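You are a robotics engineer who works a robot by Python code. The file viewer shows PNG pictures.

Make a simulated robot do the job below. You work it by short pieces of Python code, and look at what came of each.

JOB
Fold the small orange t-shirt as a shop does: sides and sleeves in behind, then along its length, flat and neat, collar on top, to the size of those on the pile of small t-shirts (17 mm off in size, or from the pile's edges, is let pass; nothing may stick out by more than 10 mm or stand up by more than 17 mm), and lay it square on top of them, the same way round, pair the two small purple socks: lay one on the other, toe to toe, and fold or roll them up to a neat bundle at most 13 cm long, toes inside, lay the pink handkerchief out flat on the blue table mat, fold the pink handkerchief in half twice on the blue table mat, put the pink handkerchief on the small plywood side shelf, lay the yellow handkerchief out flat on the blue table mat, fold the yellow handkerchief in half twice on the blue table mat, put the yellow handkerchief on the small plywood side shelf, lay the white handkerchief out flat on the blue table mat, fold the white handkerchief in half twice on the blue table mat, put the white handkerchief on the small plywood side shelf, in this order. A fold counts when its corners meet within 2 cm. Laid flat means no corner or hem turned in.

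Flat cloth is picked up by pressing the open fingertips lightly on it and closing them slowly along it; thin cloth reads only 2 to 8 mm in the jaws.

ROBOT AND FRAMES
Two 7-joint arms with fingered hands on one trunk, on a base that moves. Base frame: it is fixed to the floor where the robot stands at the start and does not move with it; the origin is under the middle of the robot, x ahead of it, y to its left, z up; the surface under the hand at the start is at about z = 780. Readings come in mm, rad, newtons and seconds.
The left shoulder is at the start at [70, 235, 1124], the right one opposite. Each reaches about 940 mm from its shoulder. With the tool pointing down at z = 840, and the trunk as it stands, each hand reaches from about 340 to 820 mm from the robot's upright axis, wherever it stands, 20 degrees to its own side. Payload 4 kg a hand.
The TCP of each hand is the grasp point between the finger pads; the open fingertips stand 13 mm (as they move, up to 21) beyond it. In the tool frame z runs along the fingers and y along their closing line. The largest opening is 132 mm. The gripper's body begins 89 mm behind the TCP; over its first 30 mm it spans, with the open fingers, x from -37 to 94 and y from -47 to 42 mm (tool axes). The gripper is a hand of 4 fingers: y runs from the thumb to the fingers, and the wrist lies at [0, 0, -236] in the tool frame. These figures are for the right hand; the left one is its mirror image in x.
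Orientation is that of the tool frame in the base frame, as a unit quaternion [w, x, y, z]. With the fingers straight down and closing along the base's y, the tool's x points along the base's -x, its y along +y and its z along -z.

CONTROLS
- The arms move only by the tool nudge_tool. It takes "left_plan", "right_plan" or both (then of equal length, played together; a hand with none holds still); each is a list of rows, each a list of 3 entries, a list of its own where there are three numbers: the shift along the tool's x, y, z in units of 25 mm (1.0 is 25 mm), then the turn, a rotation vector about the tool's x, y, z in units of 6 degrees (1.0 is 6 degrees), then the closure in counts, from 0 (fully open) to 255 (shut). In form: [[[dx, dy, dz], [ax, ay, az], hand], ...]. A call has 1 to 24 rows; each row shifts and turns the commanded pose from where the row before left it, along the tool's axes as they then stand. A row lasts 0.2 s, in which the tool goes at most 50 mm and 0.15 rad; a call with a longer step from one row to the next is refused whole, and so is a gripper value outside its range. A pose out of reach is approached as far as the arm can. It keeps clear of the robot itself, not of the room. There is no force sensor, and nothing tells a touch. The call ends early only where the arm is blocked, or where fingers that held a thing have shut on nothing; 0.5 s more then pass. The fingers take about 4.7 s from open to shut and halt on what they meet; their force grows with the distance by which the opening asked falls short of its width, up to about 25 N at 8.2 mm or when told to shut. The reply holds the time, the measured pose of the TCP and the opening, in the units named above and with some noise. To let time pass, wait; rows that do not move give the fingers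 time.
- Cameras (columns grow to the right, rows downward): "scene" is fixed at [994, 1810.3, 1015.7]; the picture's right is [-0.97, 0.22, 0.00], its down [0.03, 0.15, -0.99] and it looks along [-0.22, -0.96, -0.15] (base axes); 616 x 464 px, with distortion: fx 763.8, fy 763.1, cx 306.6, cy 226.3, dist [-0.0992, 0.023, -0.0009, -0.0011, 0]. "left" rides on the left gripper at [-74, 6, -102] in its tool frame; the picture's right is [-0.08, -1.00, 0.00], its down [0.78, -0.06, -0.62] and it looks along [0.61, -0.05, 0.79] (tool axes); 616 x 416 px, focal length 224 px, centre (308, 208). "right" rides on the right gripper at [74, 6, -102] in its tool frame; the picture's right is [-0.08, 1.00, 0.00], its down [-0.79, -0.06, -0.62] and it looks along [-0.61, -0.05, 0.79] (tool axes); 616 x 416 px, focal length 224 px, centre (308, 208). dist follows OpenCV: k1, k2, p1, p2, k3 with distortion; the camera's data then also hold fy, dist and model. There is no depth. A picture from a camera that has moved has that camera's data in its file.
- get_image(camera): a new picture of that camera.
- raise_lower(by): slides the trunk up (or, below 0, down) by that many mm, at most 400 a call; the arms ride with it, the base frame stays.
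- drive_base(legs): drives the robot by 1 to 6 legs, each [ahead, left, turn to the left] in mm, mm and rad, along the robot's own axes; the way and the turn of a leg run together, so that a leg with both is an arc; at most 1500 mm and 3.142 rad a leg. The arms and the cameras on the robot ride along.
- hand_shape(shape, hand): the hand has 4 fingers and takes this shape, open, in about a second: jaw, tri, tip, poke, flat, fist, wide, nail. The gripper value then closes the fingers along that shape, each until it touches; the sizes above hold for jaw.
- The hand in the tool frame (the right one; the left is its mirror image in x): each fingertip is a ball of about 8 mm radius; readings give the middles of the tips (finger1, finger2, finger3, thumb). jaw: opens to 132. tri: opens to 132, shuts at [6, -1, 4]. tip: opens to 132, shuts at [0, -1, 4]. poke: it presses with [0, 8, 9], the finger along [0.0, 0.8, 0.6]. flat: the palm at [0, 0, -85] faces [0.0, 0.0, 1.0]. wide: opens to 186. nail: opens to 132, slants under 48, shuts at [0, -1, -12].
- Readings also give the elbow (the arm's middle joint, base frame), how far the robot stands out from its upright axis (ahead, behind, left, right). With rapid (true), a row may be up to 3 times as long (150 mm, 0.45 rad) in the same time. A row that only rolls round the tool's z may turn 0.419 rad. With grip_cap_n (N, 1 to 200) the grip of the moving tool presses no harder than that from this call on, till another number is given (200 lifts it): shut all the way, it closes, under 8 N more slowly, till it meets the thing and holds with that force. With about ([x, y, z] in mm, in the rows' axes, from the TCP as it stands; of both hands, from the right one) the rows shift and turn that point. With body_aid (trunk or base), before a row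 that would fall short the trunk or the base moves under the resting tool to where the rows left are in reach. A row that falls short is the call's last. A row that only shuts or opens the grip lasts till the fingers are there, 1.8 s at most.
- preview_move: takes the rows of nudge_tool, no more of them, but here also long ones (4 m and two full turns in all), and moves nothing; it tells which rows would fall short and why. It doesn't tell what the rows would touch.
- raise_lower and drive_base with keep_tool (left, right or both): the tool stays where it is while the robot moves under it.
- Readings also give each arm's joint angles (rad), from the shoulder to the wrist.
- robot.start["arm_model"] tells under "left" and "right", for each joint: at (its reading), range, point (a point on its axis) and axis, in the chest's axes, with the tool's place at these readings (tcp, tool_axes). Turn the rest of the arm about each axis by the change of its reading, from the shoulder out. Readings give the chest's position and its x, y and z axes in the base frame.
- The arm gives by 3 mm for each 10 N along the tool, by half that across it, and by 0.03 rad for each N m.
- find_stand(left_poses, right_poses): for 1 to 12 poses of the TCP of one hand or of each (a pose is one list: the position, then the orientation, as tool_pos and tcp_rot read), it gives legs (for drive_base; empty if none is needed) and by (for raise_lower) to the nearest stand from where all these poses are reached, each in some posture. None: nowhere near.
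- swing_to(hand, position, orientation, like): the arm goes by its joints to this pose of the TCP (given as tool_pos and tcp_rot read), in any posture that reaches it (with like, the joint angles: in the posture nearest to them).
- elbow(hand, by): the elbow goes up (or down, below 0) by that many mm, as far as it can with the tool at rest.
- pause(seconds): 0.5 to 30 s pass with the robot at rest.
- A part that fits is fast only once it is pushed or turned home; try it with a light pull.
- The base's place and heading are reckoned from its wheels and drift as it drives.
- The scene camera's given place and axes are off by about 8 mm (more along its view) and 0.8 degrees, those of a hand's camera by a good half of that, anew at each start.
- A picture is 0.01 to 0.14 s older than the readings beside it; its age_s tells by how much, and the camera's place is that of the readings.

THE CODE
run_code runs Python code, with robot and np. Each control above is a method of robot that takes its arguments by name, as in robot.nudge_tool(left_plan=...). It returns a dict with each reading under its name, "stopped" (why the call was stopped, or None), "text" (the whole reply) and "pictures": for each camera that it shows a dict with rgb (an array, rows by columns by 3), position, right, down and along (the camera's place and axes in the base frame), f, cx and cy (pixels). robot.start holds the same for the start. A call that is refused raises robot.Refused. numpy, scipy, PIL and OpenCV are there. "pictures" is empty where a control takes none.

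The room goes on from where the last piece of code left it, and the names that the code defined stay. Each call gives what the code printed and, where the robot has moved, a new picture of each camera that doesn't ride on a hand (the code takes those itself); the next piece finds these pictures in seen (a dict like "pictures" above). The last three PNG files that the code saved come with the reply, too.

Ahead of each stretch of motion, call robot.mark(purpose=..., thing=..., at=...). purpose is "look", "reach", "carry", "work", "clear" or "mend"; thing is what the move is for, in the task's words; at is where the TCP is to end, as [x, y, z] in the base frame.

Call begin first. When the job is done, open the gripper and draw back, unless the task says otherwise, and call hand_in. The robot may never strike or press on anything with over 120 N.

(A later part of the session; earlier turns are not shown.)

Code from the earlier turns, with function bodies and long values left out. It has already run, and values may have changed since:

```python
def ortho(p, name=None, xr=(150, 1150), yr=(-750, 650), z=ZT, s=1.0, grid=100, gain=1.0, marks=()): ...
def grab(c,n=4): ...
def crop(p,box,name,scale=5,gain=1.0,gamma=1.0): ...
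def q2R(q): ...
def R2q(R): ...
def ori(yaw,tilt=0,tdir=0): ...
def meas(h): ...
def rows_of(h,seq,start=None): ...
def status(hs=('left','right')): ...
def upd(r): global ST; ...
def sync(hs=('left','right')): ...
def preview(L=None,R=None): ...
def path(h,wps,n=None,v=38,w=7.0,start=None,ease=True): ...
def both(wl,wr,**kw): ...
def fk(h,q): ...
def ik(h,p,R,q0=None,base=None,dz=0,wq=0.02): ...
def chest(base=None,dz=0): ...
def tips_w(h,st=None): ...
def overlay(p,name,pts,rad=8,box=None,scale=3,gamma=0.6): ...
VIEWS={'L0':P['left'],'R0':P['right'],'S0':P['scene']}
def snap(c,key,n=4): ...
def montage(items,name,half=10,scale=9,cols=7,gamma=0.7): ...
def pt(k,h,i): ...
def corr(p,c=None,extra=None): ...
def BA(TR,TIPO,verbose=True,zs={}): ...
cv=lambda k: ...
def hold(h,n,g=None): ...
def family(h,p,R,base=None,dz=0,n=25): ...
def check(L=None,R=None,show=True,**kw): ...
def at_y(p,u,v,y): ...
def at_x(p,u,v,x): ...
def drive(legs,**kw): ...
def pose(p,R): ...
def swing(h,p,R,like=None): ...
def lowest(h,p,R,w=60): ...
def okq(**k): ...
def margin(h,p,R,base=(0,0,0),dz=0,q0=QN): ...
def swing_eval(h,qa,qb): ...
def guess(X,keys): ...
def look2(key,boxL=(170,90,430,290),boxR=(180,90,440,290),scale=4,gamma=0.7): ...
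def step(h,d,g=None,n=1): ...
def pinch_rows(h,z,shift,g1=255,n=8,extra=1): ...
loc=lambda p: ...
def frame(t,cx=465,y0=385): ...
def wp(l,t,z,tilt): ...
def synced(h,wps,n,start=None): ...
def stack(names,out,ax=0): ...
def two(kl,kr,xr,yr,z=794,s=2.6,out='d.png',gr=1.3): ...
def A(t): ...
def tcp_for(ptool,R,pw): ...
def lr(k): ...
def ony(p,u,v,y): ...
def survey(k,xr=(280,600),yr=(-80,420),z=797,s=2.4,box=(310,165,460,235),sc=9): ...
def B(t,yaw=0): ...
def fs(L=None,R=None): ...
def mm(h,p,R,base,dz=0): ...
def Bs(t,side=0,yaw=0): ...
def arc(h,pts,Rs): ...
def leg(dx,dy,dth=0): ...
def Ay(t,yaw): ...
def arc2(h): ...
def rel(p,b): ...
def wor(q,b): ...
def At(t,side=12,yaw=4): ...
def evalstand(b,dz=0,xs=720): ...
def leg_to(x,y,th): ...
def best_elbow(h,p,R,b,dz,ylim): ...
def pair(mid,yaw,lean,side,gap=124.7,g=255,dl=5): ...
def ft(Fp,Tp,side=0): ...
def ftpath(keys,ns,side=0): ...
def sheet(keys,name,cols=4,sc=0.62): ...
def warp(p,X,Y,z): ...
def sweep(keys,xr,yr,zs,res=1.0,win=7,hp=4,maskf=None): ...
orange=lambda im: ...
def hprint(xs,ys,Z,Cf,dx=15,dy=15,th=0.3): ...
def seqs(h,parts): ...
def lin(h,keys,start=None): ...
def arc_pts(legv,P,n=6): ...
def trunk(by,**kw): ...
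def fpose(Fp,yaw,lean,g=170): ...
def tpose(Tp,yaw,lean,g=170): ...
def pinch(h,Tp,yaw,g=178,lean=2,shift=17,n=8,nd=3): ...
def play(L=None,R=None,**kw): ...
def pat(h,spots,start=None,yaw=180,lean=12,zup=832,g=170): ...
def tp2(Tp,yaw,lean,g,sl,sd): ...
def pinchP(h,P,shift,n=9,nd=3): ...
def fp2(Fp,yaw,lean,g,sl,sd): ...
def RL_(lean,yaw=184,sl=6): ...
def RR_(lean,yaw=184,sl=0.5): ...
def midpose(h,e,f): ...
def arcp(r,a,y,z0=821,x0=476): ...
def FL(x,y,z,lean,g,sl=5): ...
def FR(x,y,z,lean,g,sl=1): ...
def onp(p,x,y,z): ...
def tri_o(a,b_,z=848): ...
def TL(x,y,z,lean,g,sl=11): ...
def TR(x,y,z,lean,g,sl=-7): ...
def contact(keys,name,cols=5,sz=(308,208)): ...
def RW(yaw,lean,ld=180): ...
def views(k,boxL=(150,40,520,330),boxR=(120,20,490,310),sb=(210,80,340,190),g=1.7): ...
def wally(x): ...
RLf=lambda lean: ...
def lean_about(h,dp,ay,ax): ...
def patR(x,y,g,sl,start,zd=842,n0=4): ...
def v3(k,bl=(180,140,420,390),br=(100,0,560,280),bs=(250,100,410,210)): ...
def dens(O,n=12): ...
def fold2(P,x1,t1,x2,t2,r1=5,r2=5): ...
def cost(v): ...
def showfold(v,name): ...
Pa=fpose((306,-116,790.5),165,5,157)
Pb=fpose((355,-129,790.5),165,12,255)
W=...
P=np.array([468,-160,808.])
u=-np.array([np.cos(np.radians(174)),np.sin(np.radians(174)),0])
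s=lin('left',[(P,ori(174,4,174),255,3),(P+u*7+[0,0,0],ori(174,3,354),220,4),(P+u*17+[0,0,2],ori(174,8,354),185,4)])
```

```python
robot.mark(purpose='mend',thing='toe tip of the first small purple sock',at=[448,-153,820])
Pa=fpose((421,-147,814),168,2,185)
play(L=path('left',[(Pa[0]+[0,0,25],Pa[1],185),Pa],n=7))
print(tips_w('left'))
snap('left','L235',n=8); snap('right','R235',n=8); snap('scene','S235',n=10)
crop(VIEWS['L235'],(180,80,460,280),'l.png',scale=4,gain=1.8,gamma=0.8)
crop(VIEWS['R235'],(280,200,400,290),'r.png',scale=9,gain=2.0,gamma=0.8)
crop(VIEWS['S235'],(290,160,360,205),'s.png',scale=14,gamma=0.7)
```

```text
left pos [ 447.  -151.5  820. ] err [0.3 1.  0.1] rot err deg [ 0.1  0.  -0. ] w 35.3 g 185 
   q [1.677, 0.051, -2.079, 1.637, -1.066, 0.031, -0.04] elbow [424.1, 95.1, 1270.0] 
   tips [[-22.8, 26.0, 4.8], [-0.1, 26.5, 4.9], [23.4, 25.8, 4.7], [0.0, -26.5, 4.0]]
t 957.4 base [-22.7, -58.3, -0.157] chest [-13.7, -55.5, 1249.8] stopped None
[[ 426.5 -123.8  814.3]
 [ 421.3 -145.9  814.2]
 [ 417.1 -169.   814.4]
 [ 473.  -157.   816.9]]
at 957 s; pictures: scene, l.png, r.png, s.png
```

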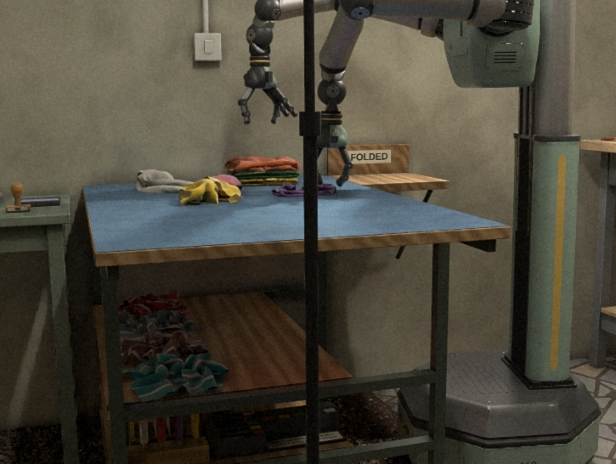

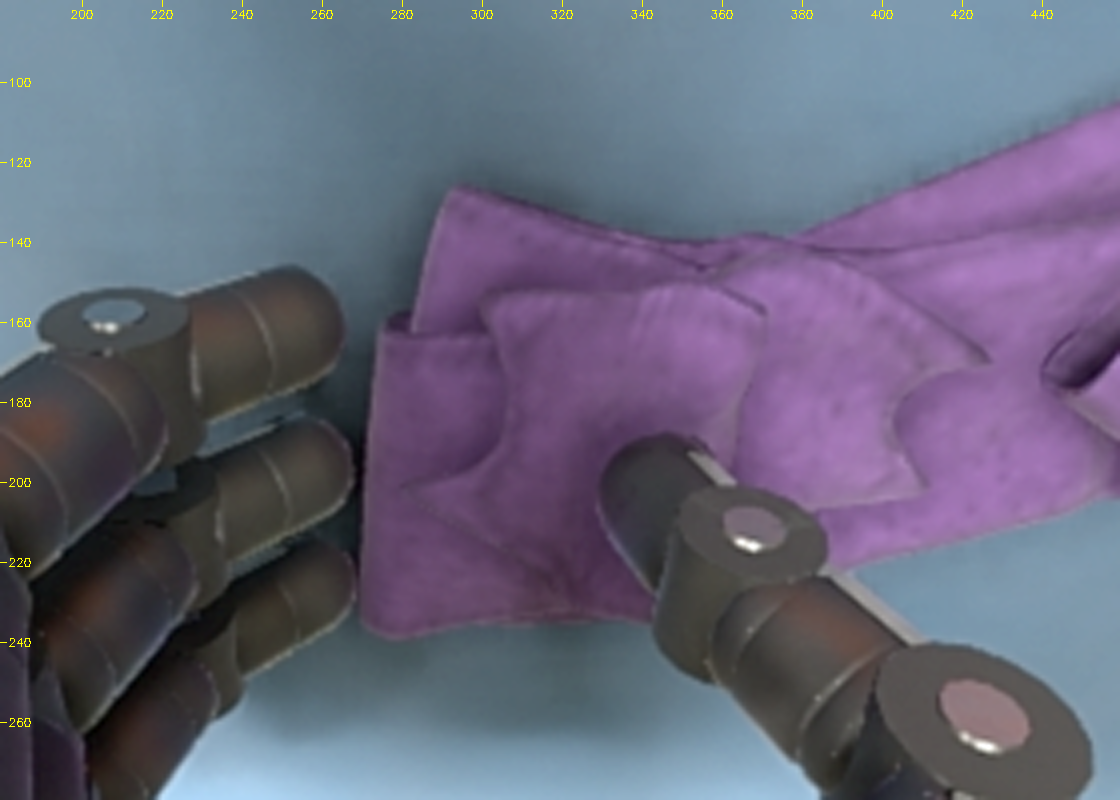

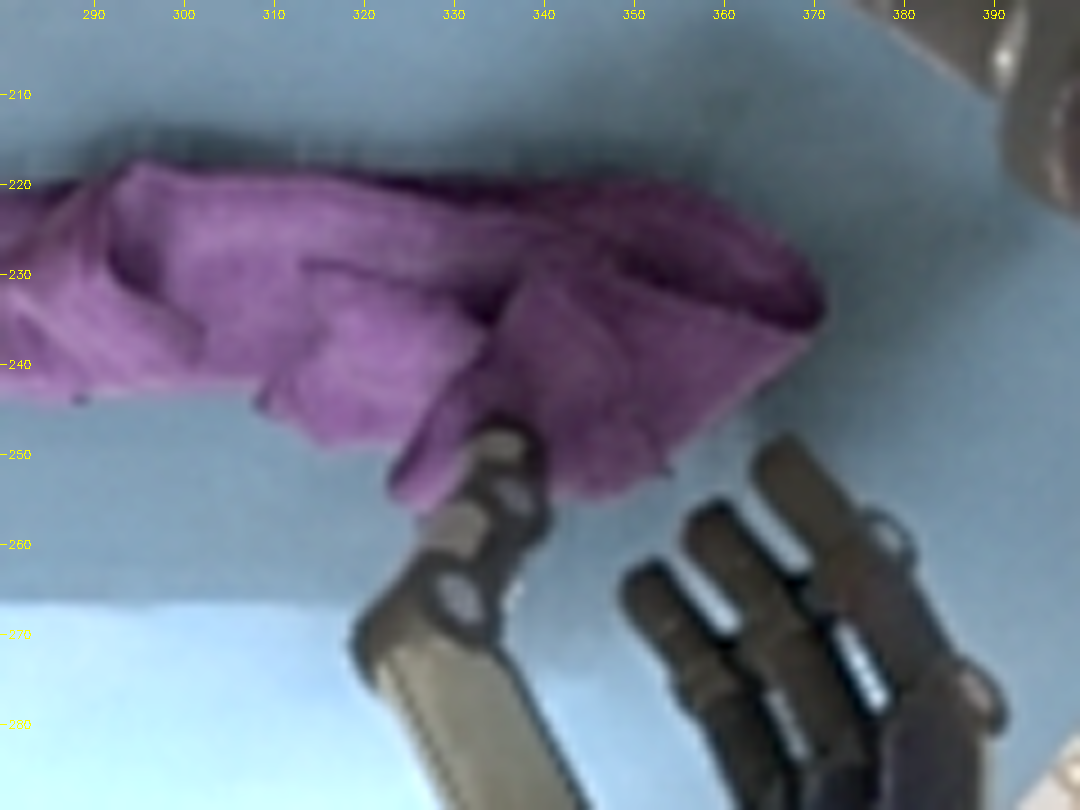

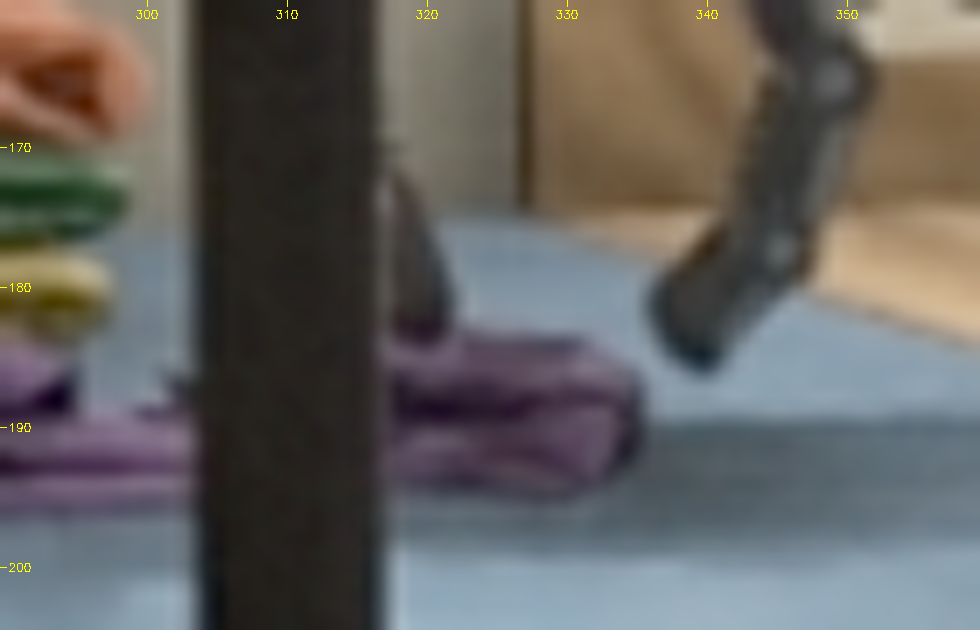

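```python
robot.mark(purpose='mend',thing='toe tip of the first small purple sock',at=[540,-158,822])
F=lambda x,y,z,ln=22: fpose((x,y,z),178,ln,190)
s=lin('left',[F(440,-151,830,12)+(2,),F(456,-153,822)+(2,),F(457,-153,809)+(2,),F(490,-156,806)+(5,)])
play(L=s,quiet=True); print(tips_w('left'))
snap('left','L236',n=8); snap('right','R236',n=8); snap('scene','S236',n=10)
crop(VIEWS['L236'],(150,80,430,280),'l.png',scale=4,gain=1.8,gamma=0.8)
crop(VIEWS['R236'],(260,200,400,290),'r.png',scale=8,gain=2.0,gamma=0.8)
crop(VIEWS['S236'],(265,160,360,205),'s.png',scale=12,gamma=0.7)
```

```text
[[ 490.7 -131.7  805.8]
 [ 489.5 -154.5  806.3]
 [ 488.7 -178.   806.5]
 [ 536.5 -156.   825.4]]
at 960 s; pictures: scene, l.png, r.png, s.png
```

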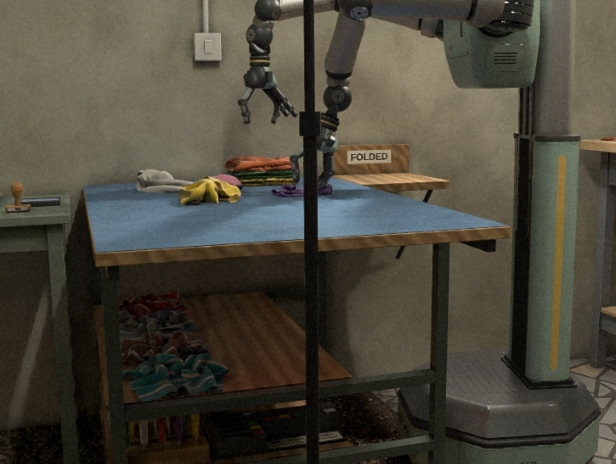

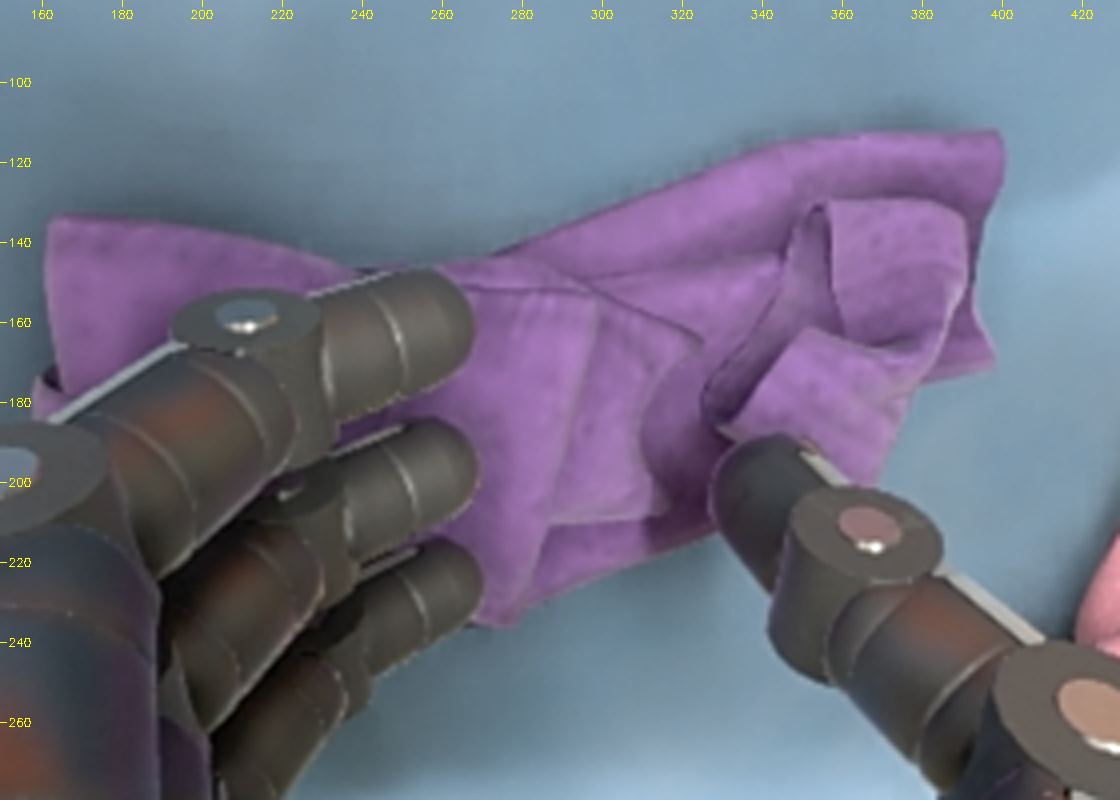

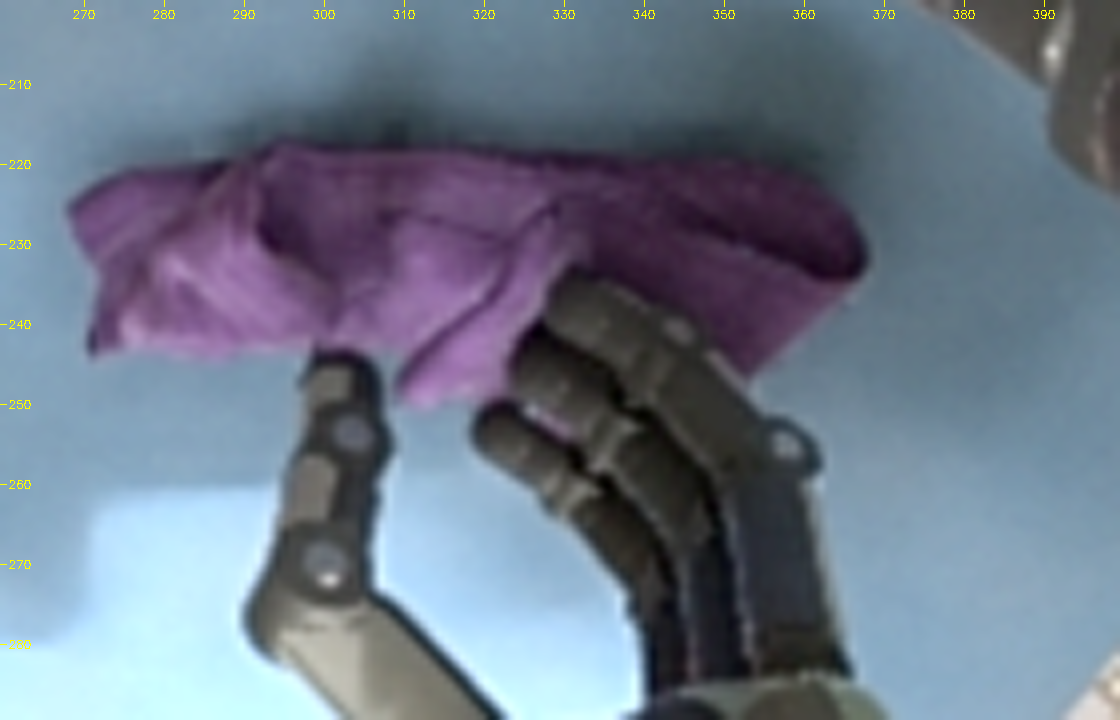

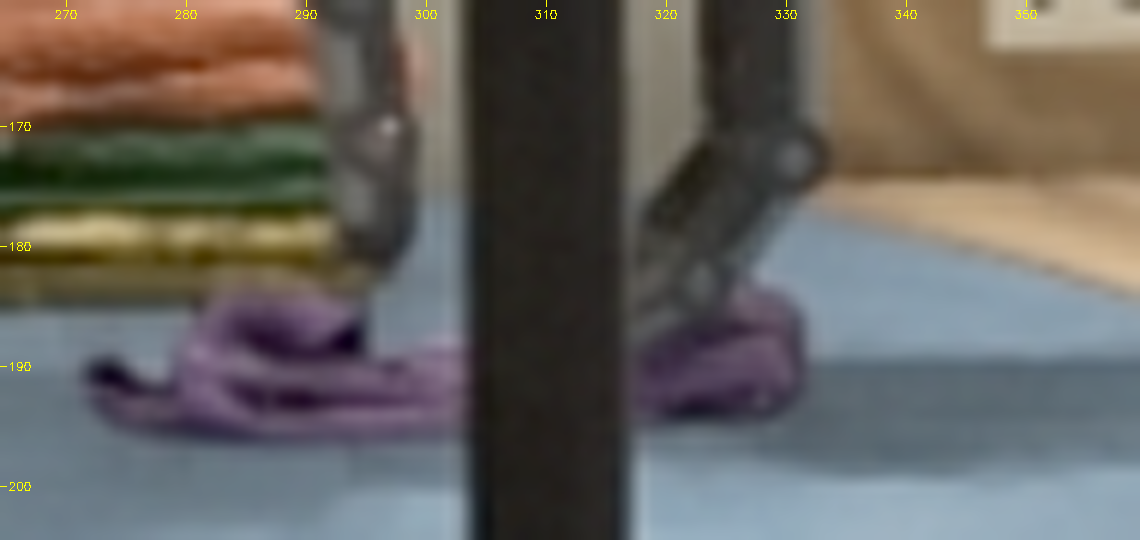

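```python
s=lin('left',[F(522,-158,809,24)+(5,),F(530,-158,822,24)+(2,)])
s+=path('left',[F(520,-150,865,14),((490,-120,920),ori(180),150)],n=6,start=s[-1])
play(L=s)
snap('left','L237',n=8); snap('right','R237',n=8); snap('scene','S237',n=10)
ortho(cv('L237'),'a.png',z=805,xr=(400,630),yr=(-250,-80),s=5,grid=20,gain=1.6)
crop(VIEWS['R237'],(260,200,400,290),'r.png',scale=8,gain=2.0,gamma=0.8)
crop(VIEWS['S237'],(265,160,360,205),'s.png',scale=12,gamma=0.7)
```

```text
left pos [ 489.6 -119.6  920.6] err [-0.4  0.4  0.6] rot err deg [-0.2 -0.2  0. ] w 53.9 g 150 
   q [1.85, 0.18, -1.986, 1.663, -1.187, 0.227, 0.063] elbow [420.0, 140.0, 1329.9] 
   tips [[-22.8, 34.9, 5.2], [0.5, 34.4, 5.5], [22.9, 35.4, 5.2], [0.0, -35.9, 4.3]]
t 963.2 base [-22.7, -58.3, -0.157] chest [-13.7, -55.1, 1249.4] stopped None
at 963 s; pictures: scene, a.png, r.png, s.png
```

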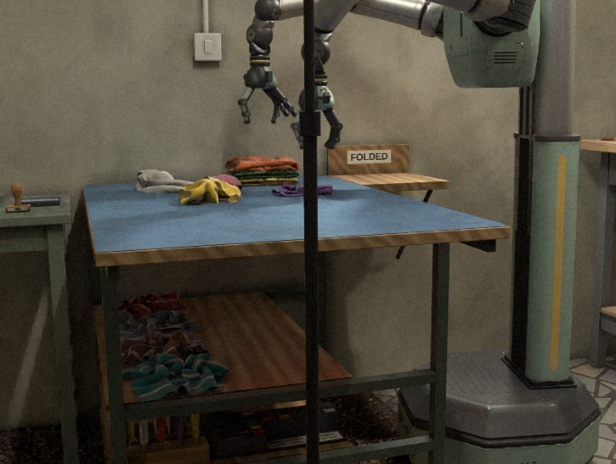

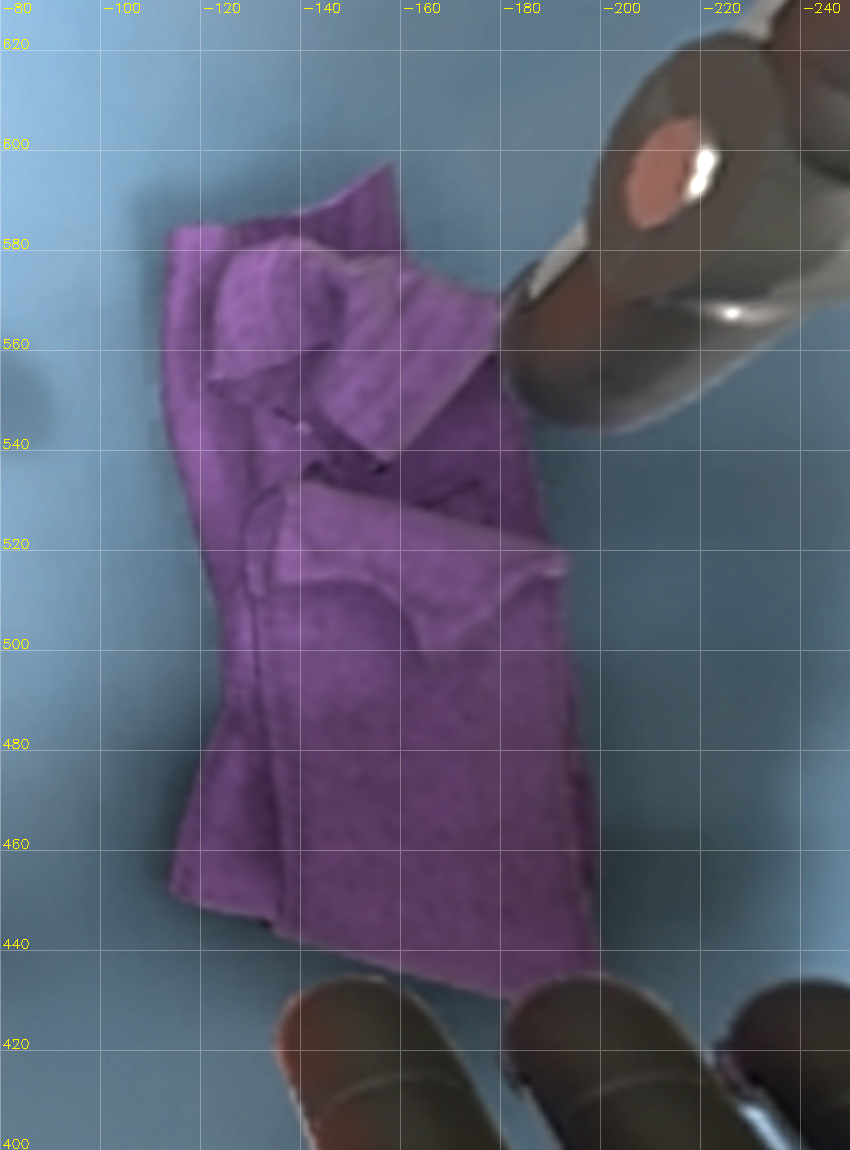

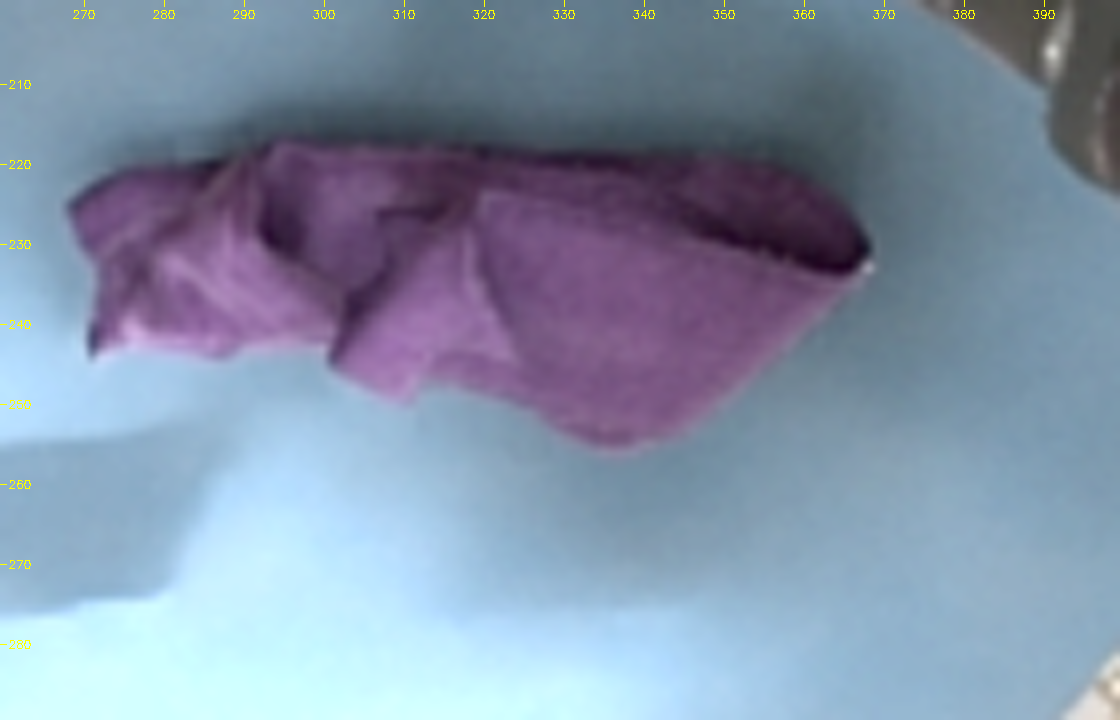

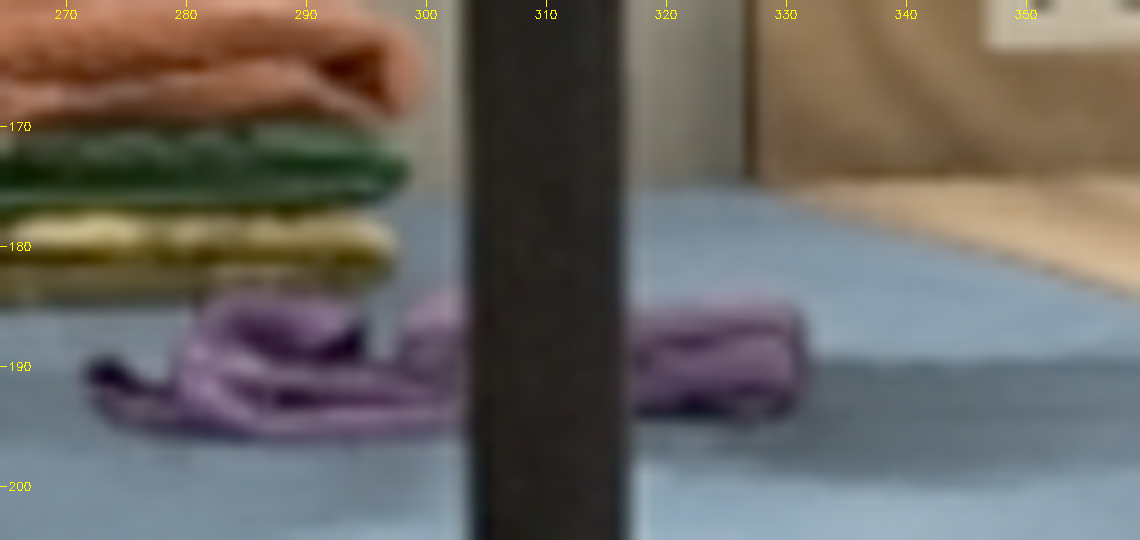

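```python
robot.mark(purpose='reach',thing='folded end of the two small purple socks',at=[462,-162,799])
Pa=fpose((418,-155,790.5),171,11,180); Pb=fpose((452,-160.5,790.5),171,22,255)
s=path('left',[(Pa[0]+[0,3,45],Pa[1],180),(Pa[0]+[0,0,16],Pa[1],180),Pa],n=8)
s+=lin('left',[Pb+(10,),Pb+(5,)],start=s[-1])
play(L=s); print(tips_w('left'))
robot.mark(purpose='work',thing='fold the two small purple socks',at=[480,-160,845])
play(L=lin('left',[((478,-161,845),ori(175,8,352),255,4)]),quiet=True)
snap('left','L238',n=8); snap('right','R238',n=8); snap('scene','S238',n=10)
crop(VIEWS['L238'],(200,40,500,280),'l.png',scale=4,gain=1.8,gamma=0.8)
crop(VIEWS['R238'],(260,200,400,300),'r.png',scale=8,gain=2.0,gamma=0.8)
crop(VIEWS['S238'],(265,145,360,205),'s.png',scale=12,gamma=0.7)
```

```text
left pos [ 456.4 -160.5  799.4] err [-1.4  0.9  1.2] rot err deg [-0.2  0.1 -0.1] w 9.4 g 255.0 
   q [1.663, -0.033, -2.166, 1.78, -1.056, -0.407, 0.23] elbow [418.1, 68.0, 1258.1] 
   tips [[-23.2, 8.6, 4.2], [0.6, 13.1, 5.6], [22.5, 8.7, 4.3], [0.6, -9.9, 0.9]]
t 968.0 base [-22.7, -58.3, -0.157] chest [-14.3, -55.7, 1245.3] stopped None
[[ 453.7 -136.6  792.2]
 [ 446.4 -159.5  789.3]
 [ 446.4 -181.7  792.2]
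 [ 465.7 -162.6  802.3]]
at 970 s; pictures: scene, l.png, r.png, s.png
```

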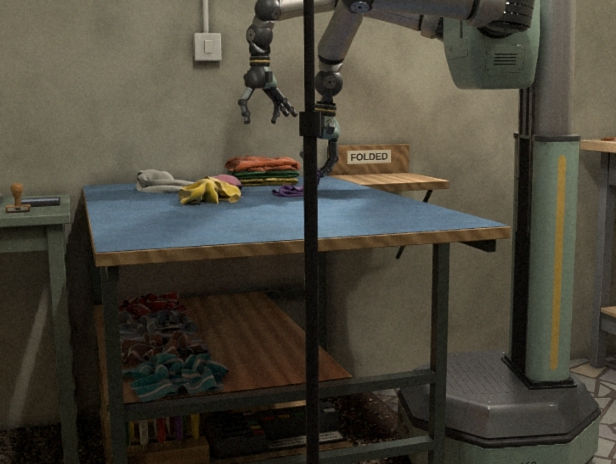

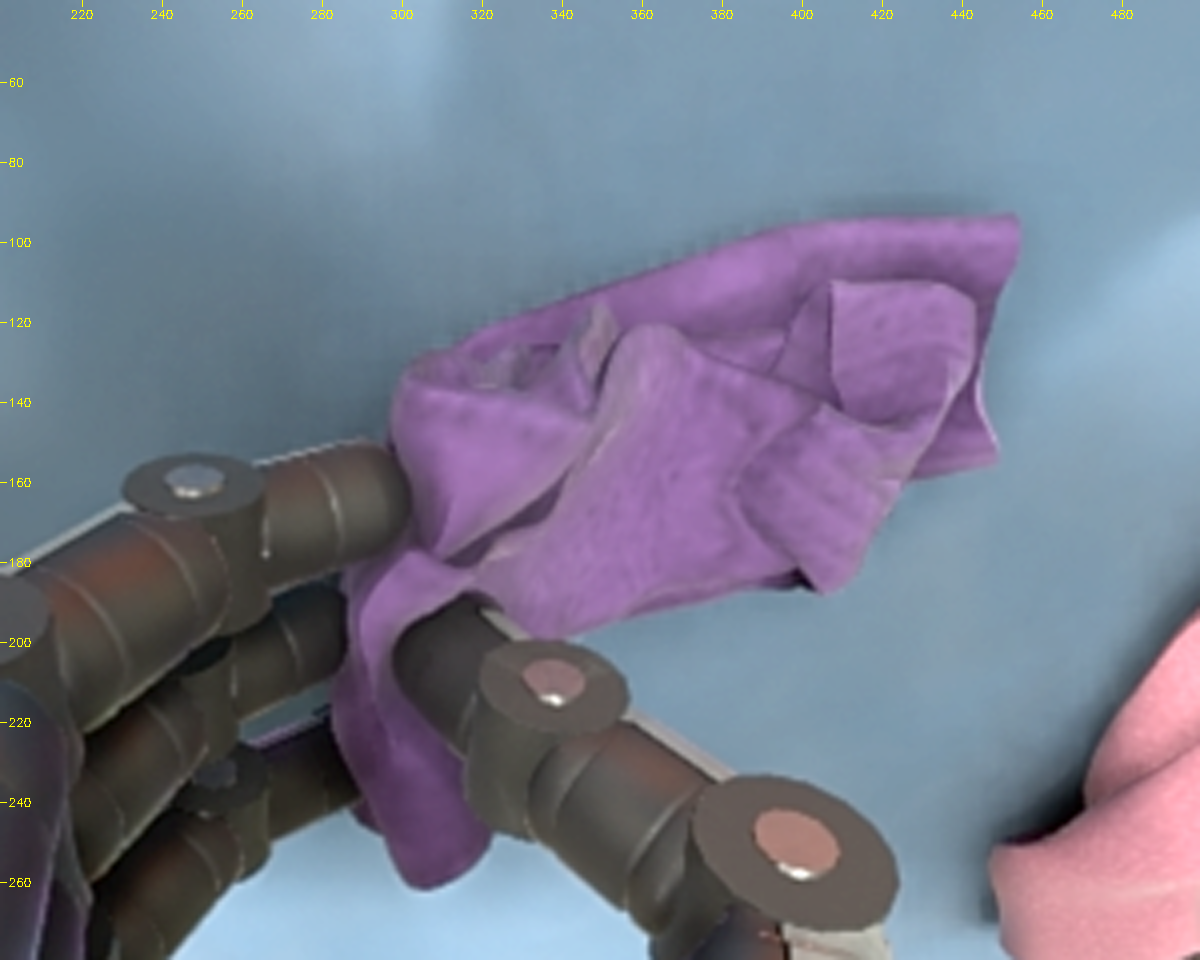

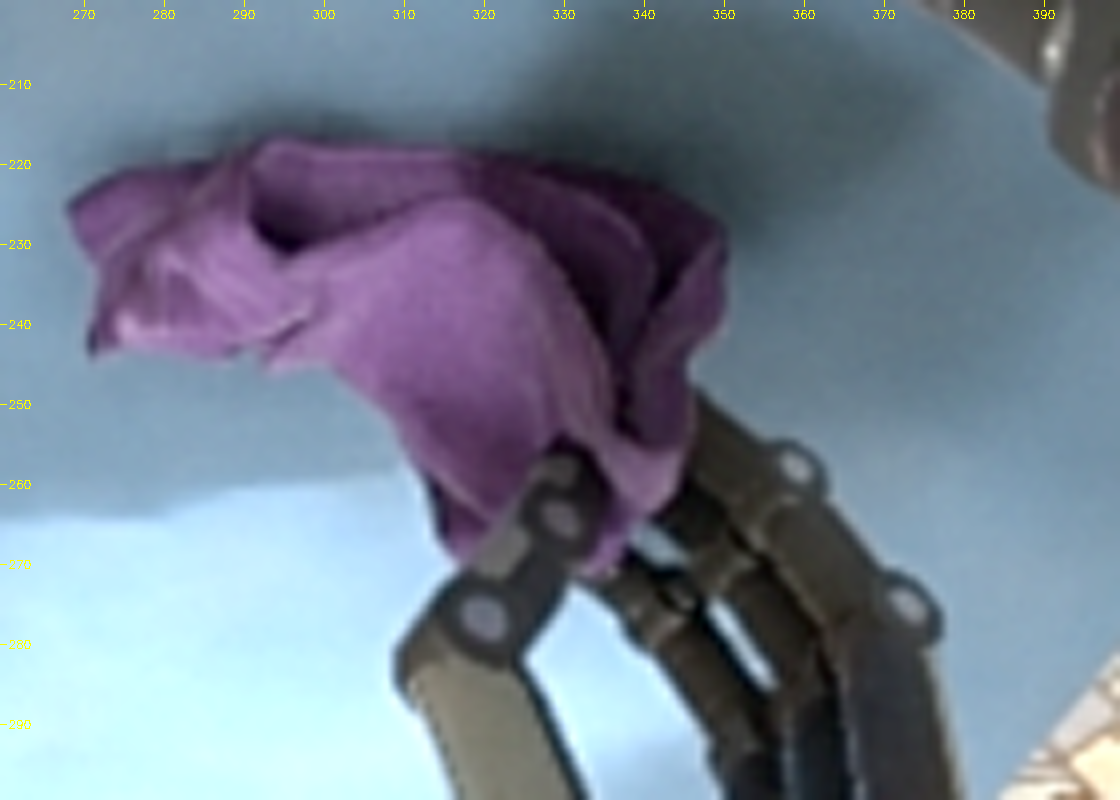

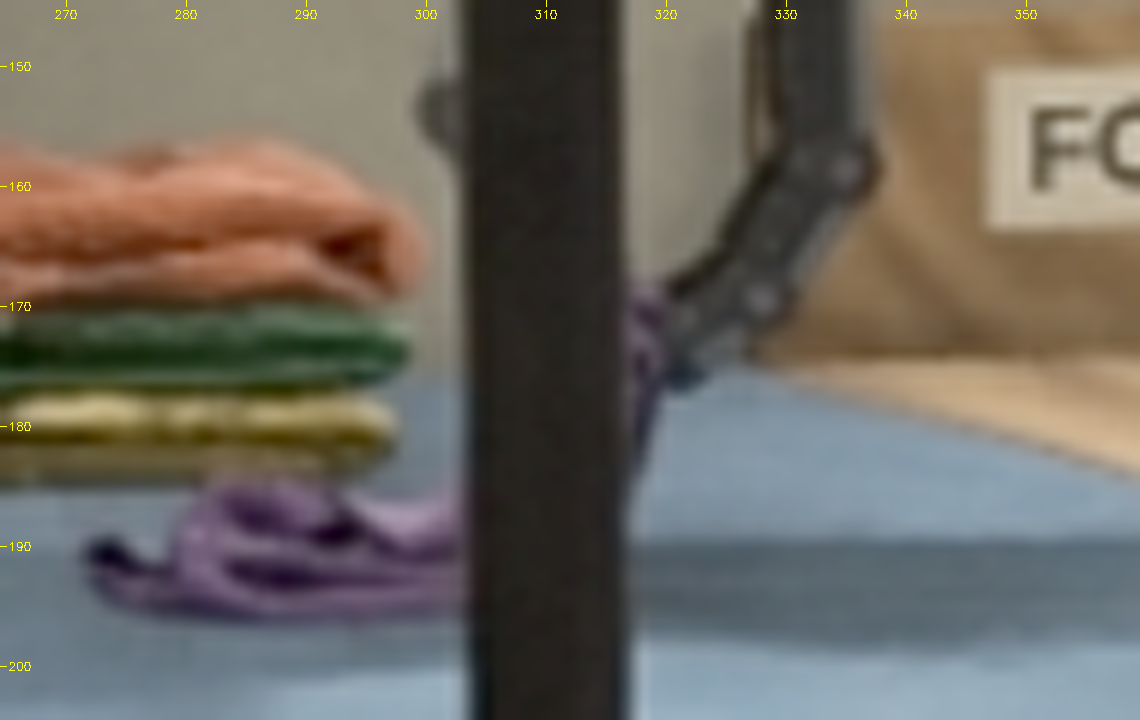

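```python
robot.mark(purpose='work',thing='roll up the two small purple socks',at=[574,-147,834])
W=[((505,-158,862),ori(182,6,182),255),((546,-152,857),ori(190,18,192),255),((574,-147,836),ori(195,20,200),255)]
play(L=path('left',W,n=10),quiet=True)
snap('left','L239',n=8); snap('right','R239',n=8); snap('scene','S239',n=10)
crop(VIEWS['L239'],(180,40,480,280),'l.png',scale=4,gain=1.8,gamma=0.8)
crop(VIEWS['R239'],(240,200,380,300),'r.png',scale=8,gain=2.0,gamma=0.8)
crop(VIEWS['S239'],(245,145,340,205),'s.png',scale=12,gamma=0.7)
```

```text
at 972 s; pictures: scene, l.png, r.png, s.png
```

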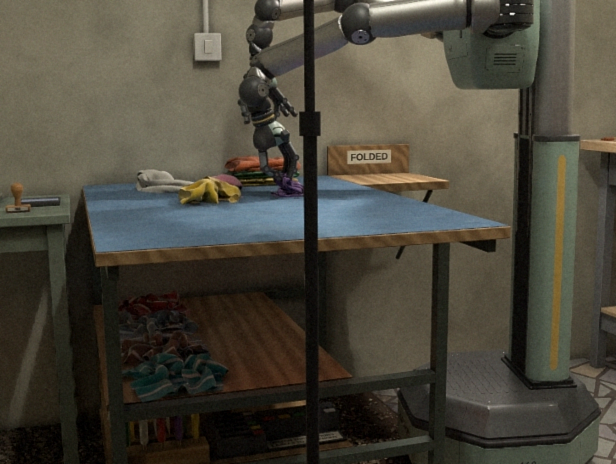

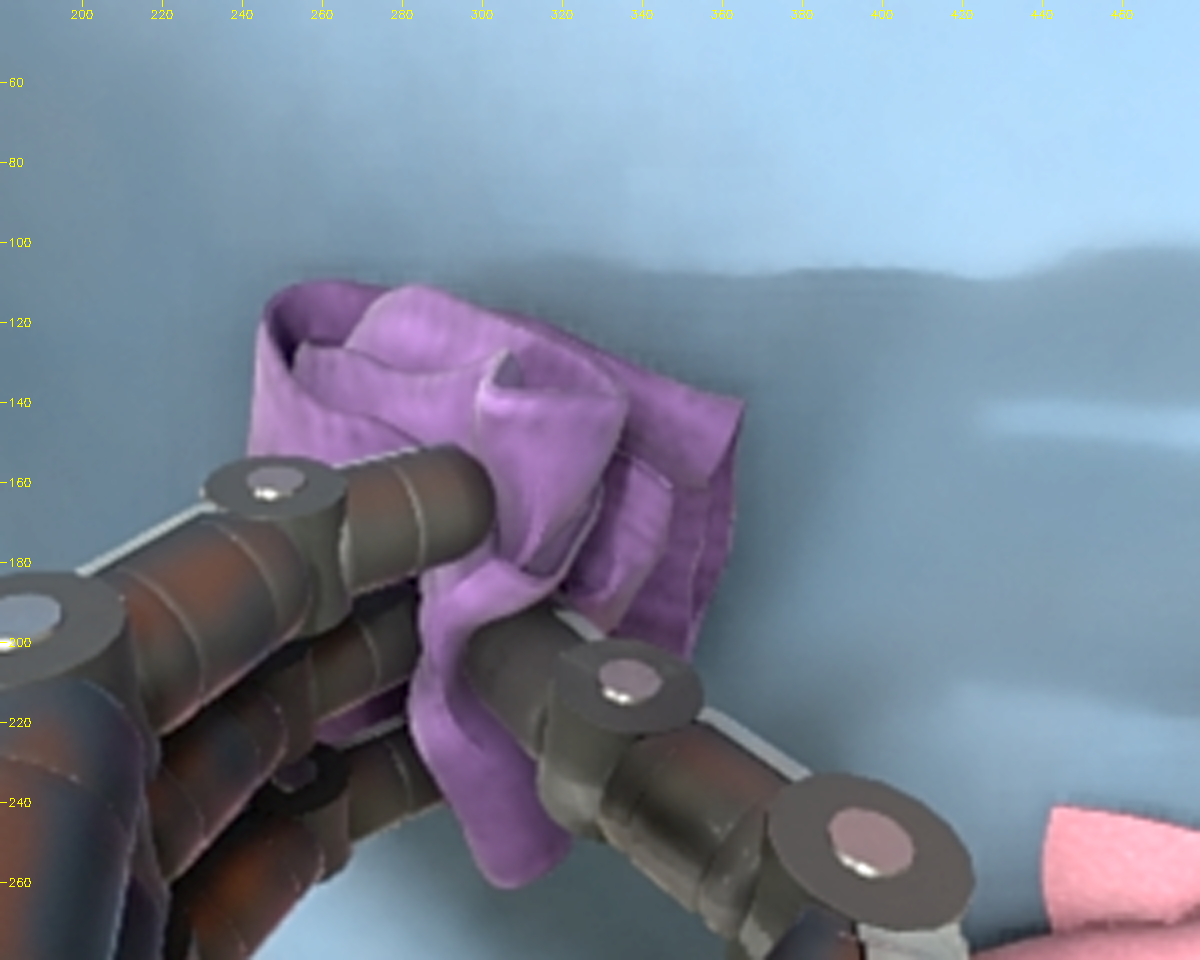

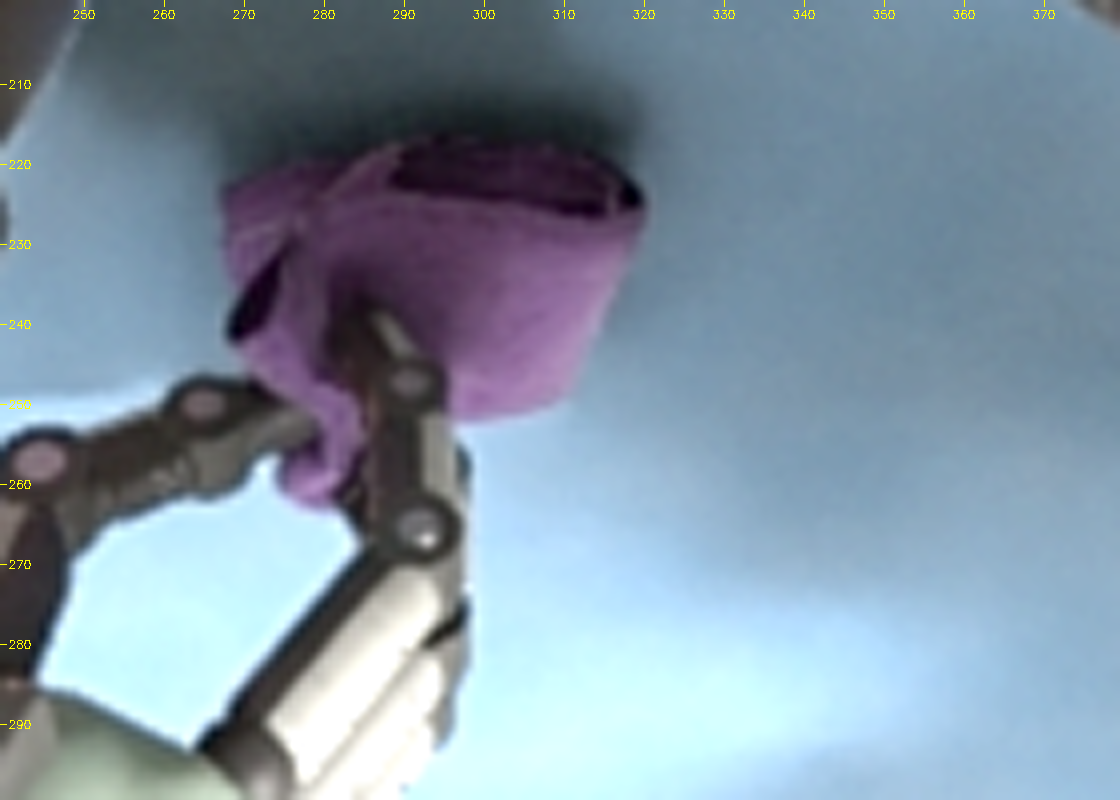

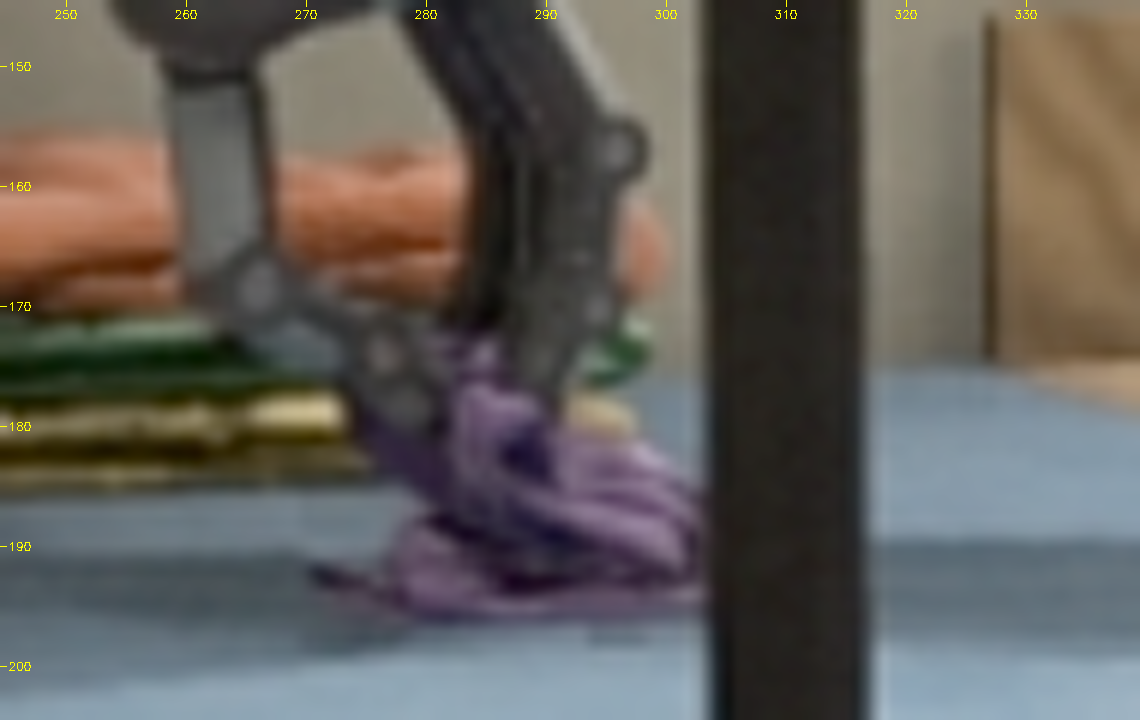

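```python
robot.mark(purpose='work',thing='roll up the two small purple socks',at=[581,-146,822])
P=np.array([581,-146,822.]); u=-np.array([np.cos(np.radians(195)),np.sin(np.radians(195)),0])
s=lin('left',[(P,ori(195,10,200),255,3),(P+u*7+[0,0,-1],ori(195,4,200),220,4),(P+u*17+[0,0,1],ori(195,4,15),185,4)])
play(L=s,quiet=True)
robot.mark(purpose='clear',thing='bundle of the two small purple socks',at=[570,-125,910])
play(L=path('left',[(P+u*17+[0,0,40],ori(194),185),((570,-128,905),ori(190),130)],n=6))
snap('left','L240',n=10); snap('right','R240',n=10); snap('scene','S240',n=12)
ortho(cv('L240'),'a.png',z=808,xr=(470,650),yr=(-240,-70),s=5,grid=20,gain=1.6)
crop(VIEWS['R240'],(240,200,350,280),'r.png',scale=10,gain=2.0,gamma=0.8)
crop(VIEWS['S240'],(250,160,325,205),'s.png',scale=14,gamma=0.7)
```

```text
left pos [ 569.7 -127.1  905.8] err [-0.3  0.9  0.8] rot err deg [ 0.  -0.2 -0. ] w 63.7 g 130 
   q [1.752, 0.098, -1.969, 1.267, -1.26, 0.272, -0.059] elbow [423.2, 111.2, 1294.1] 
   tips [[-22.8, 40.4, 4.7], [-0.4, 40.3, 5.2], [23.2, 40.3, 5.3], [0.1, -41.8, 4.1]]
t 976.8 base [-22.7, -58.3, -0.157] chest [-13.6, -55.9, 1245.3] stopped None
at 977 s; pictures: scene, a.png, r.png, s.png
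```

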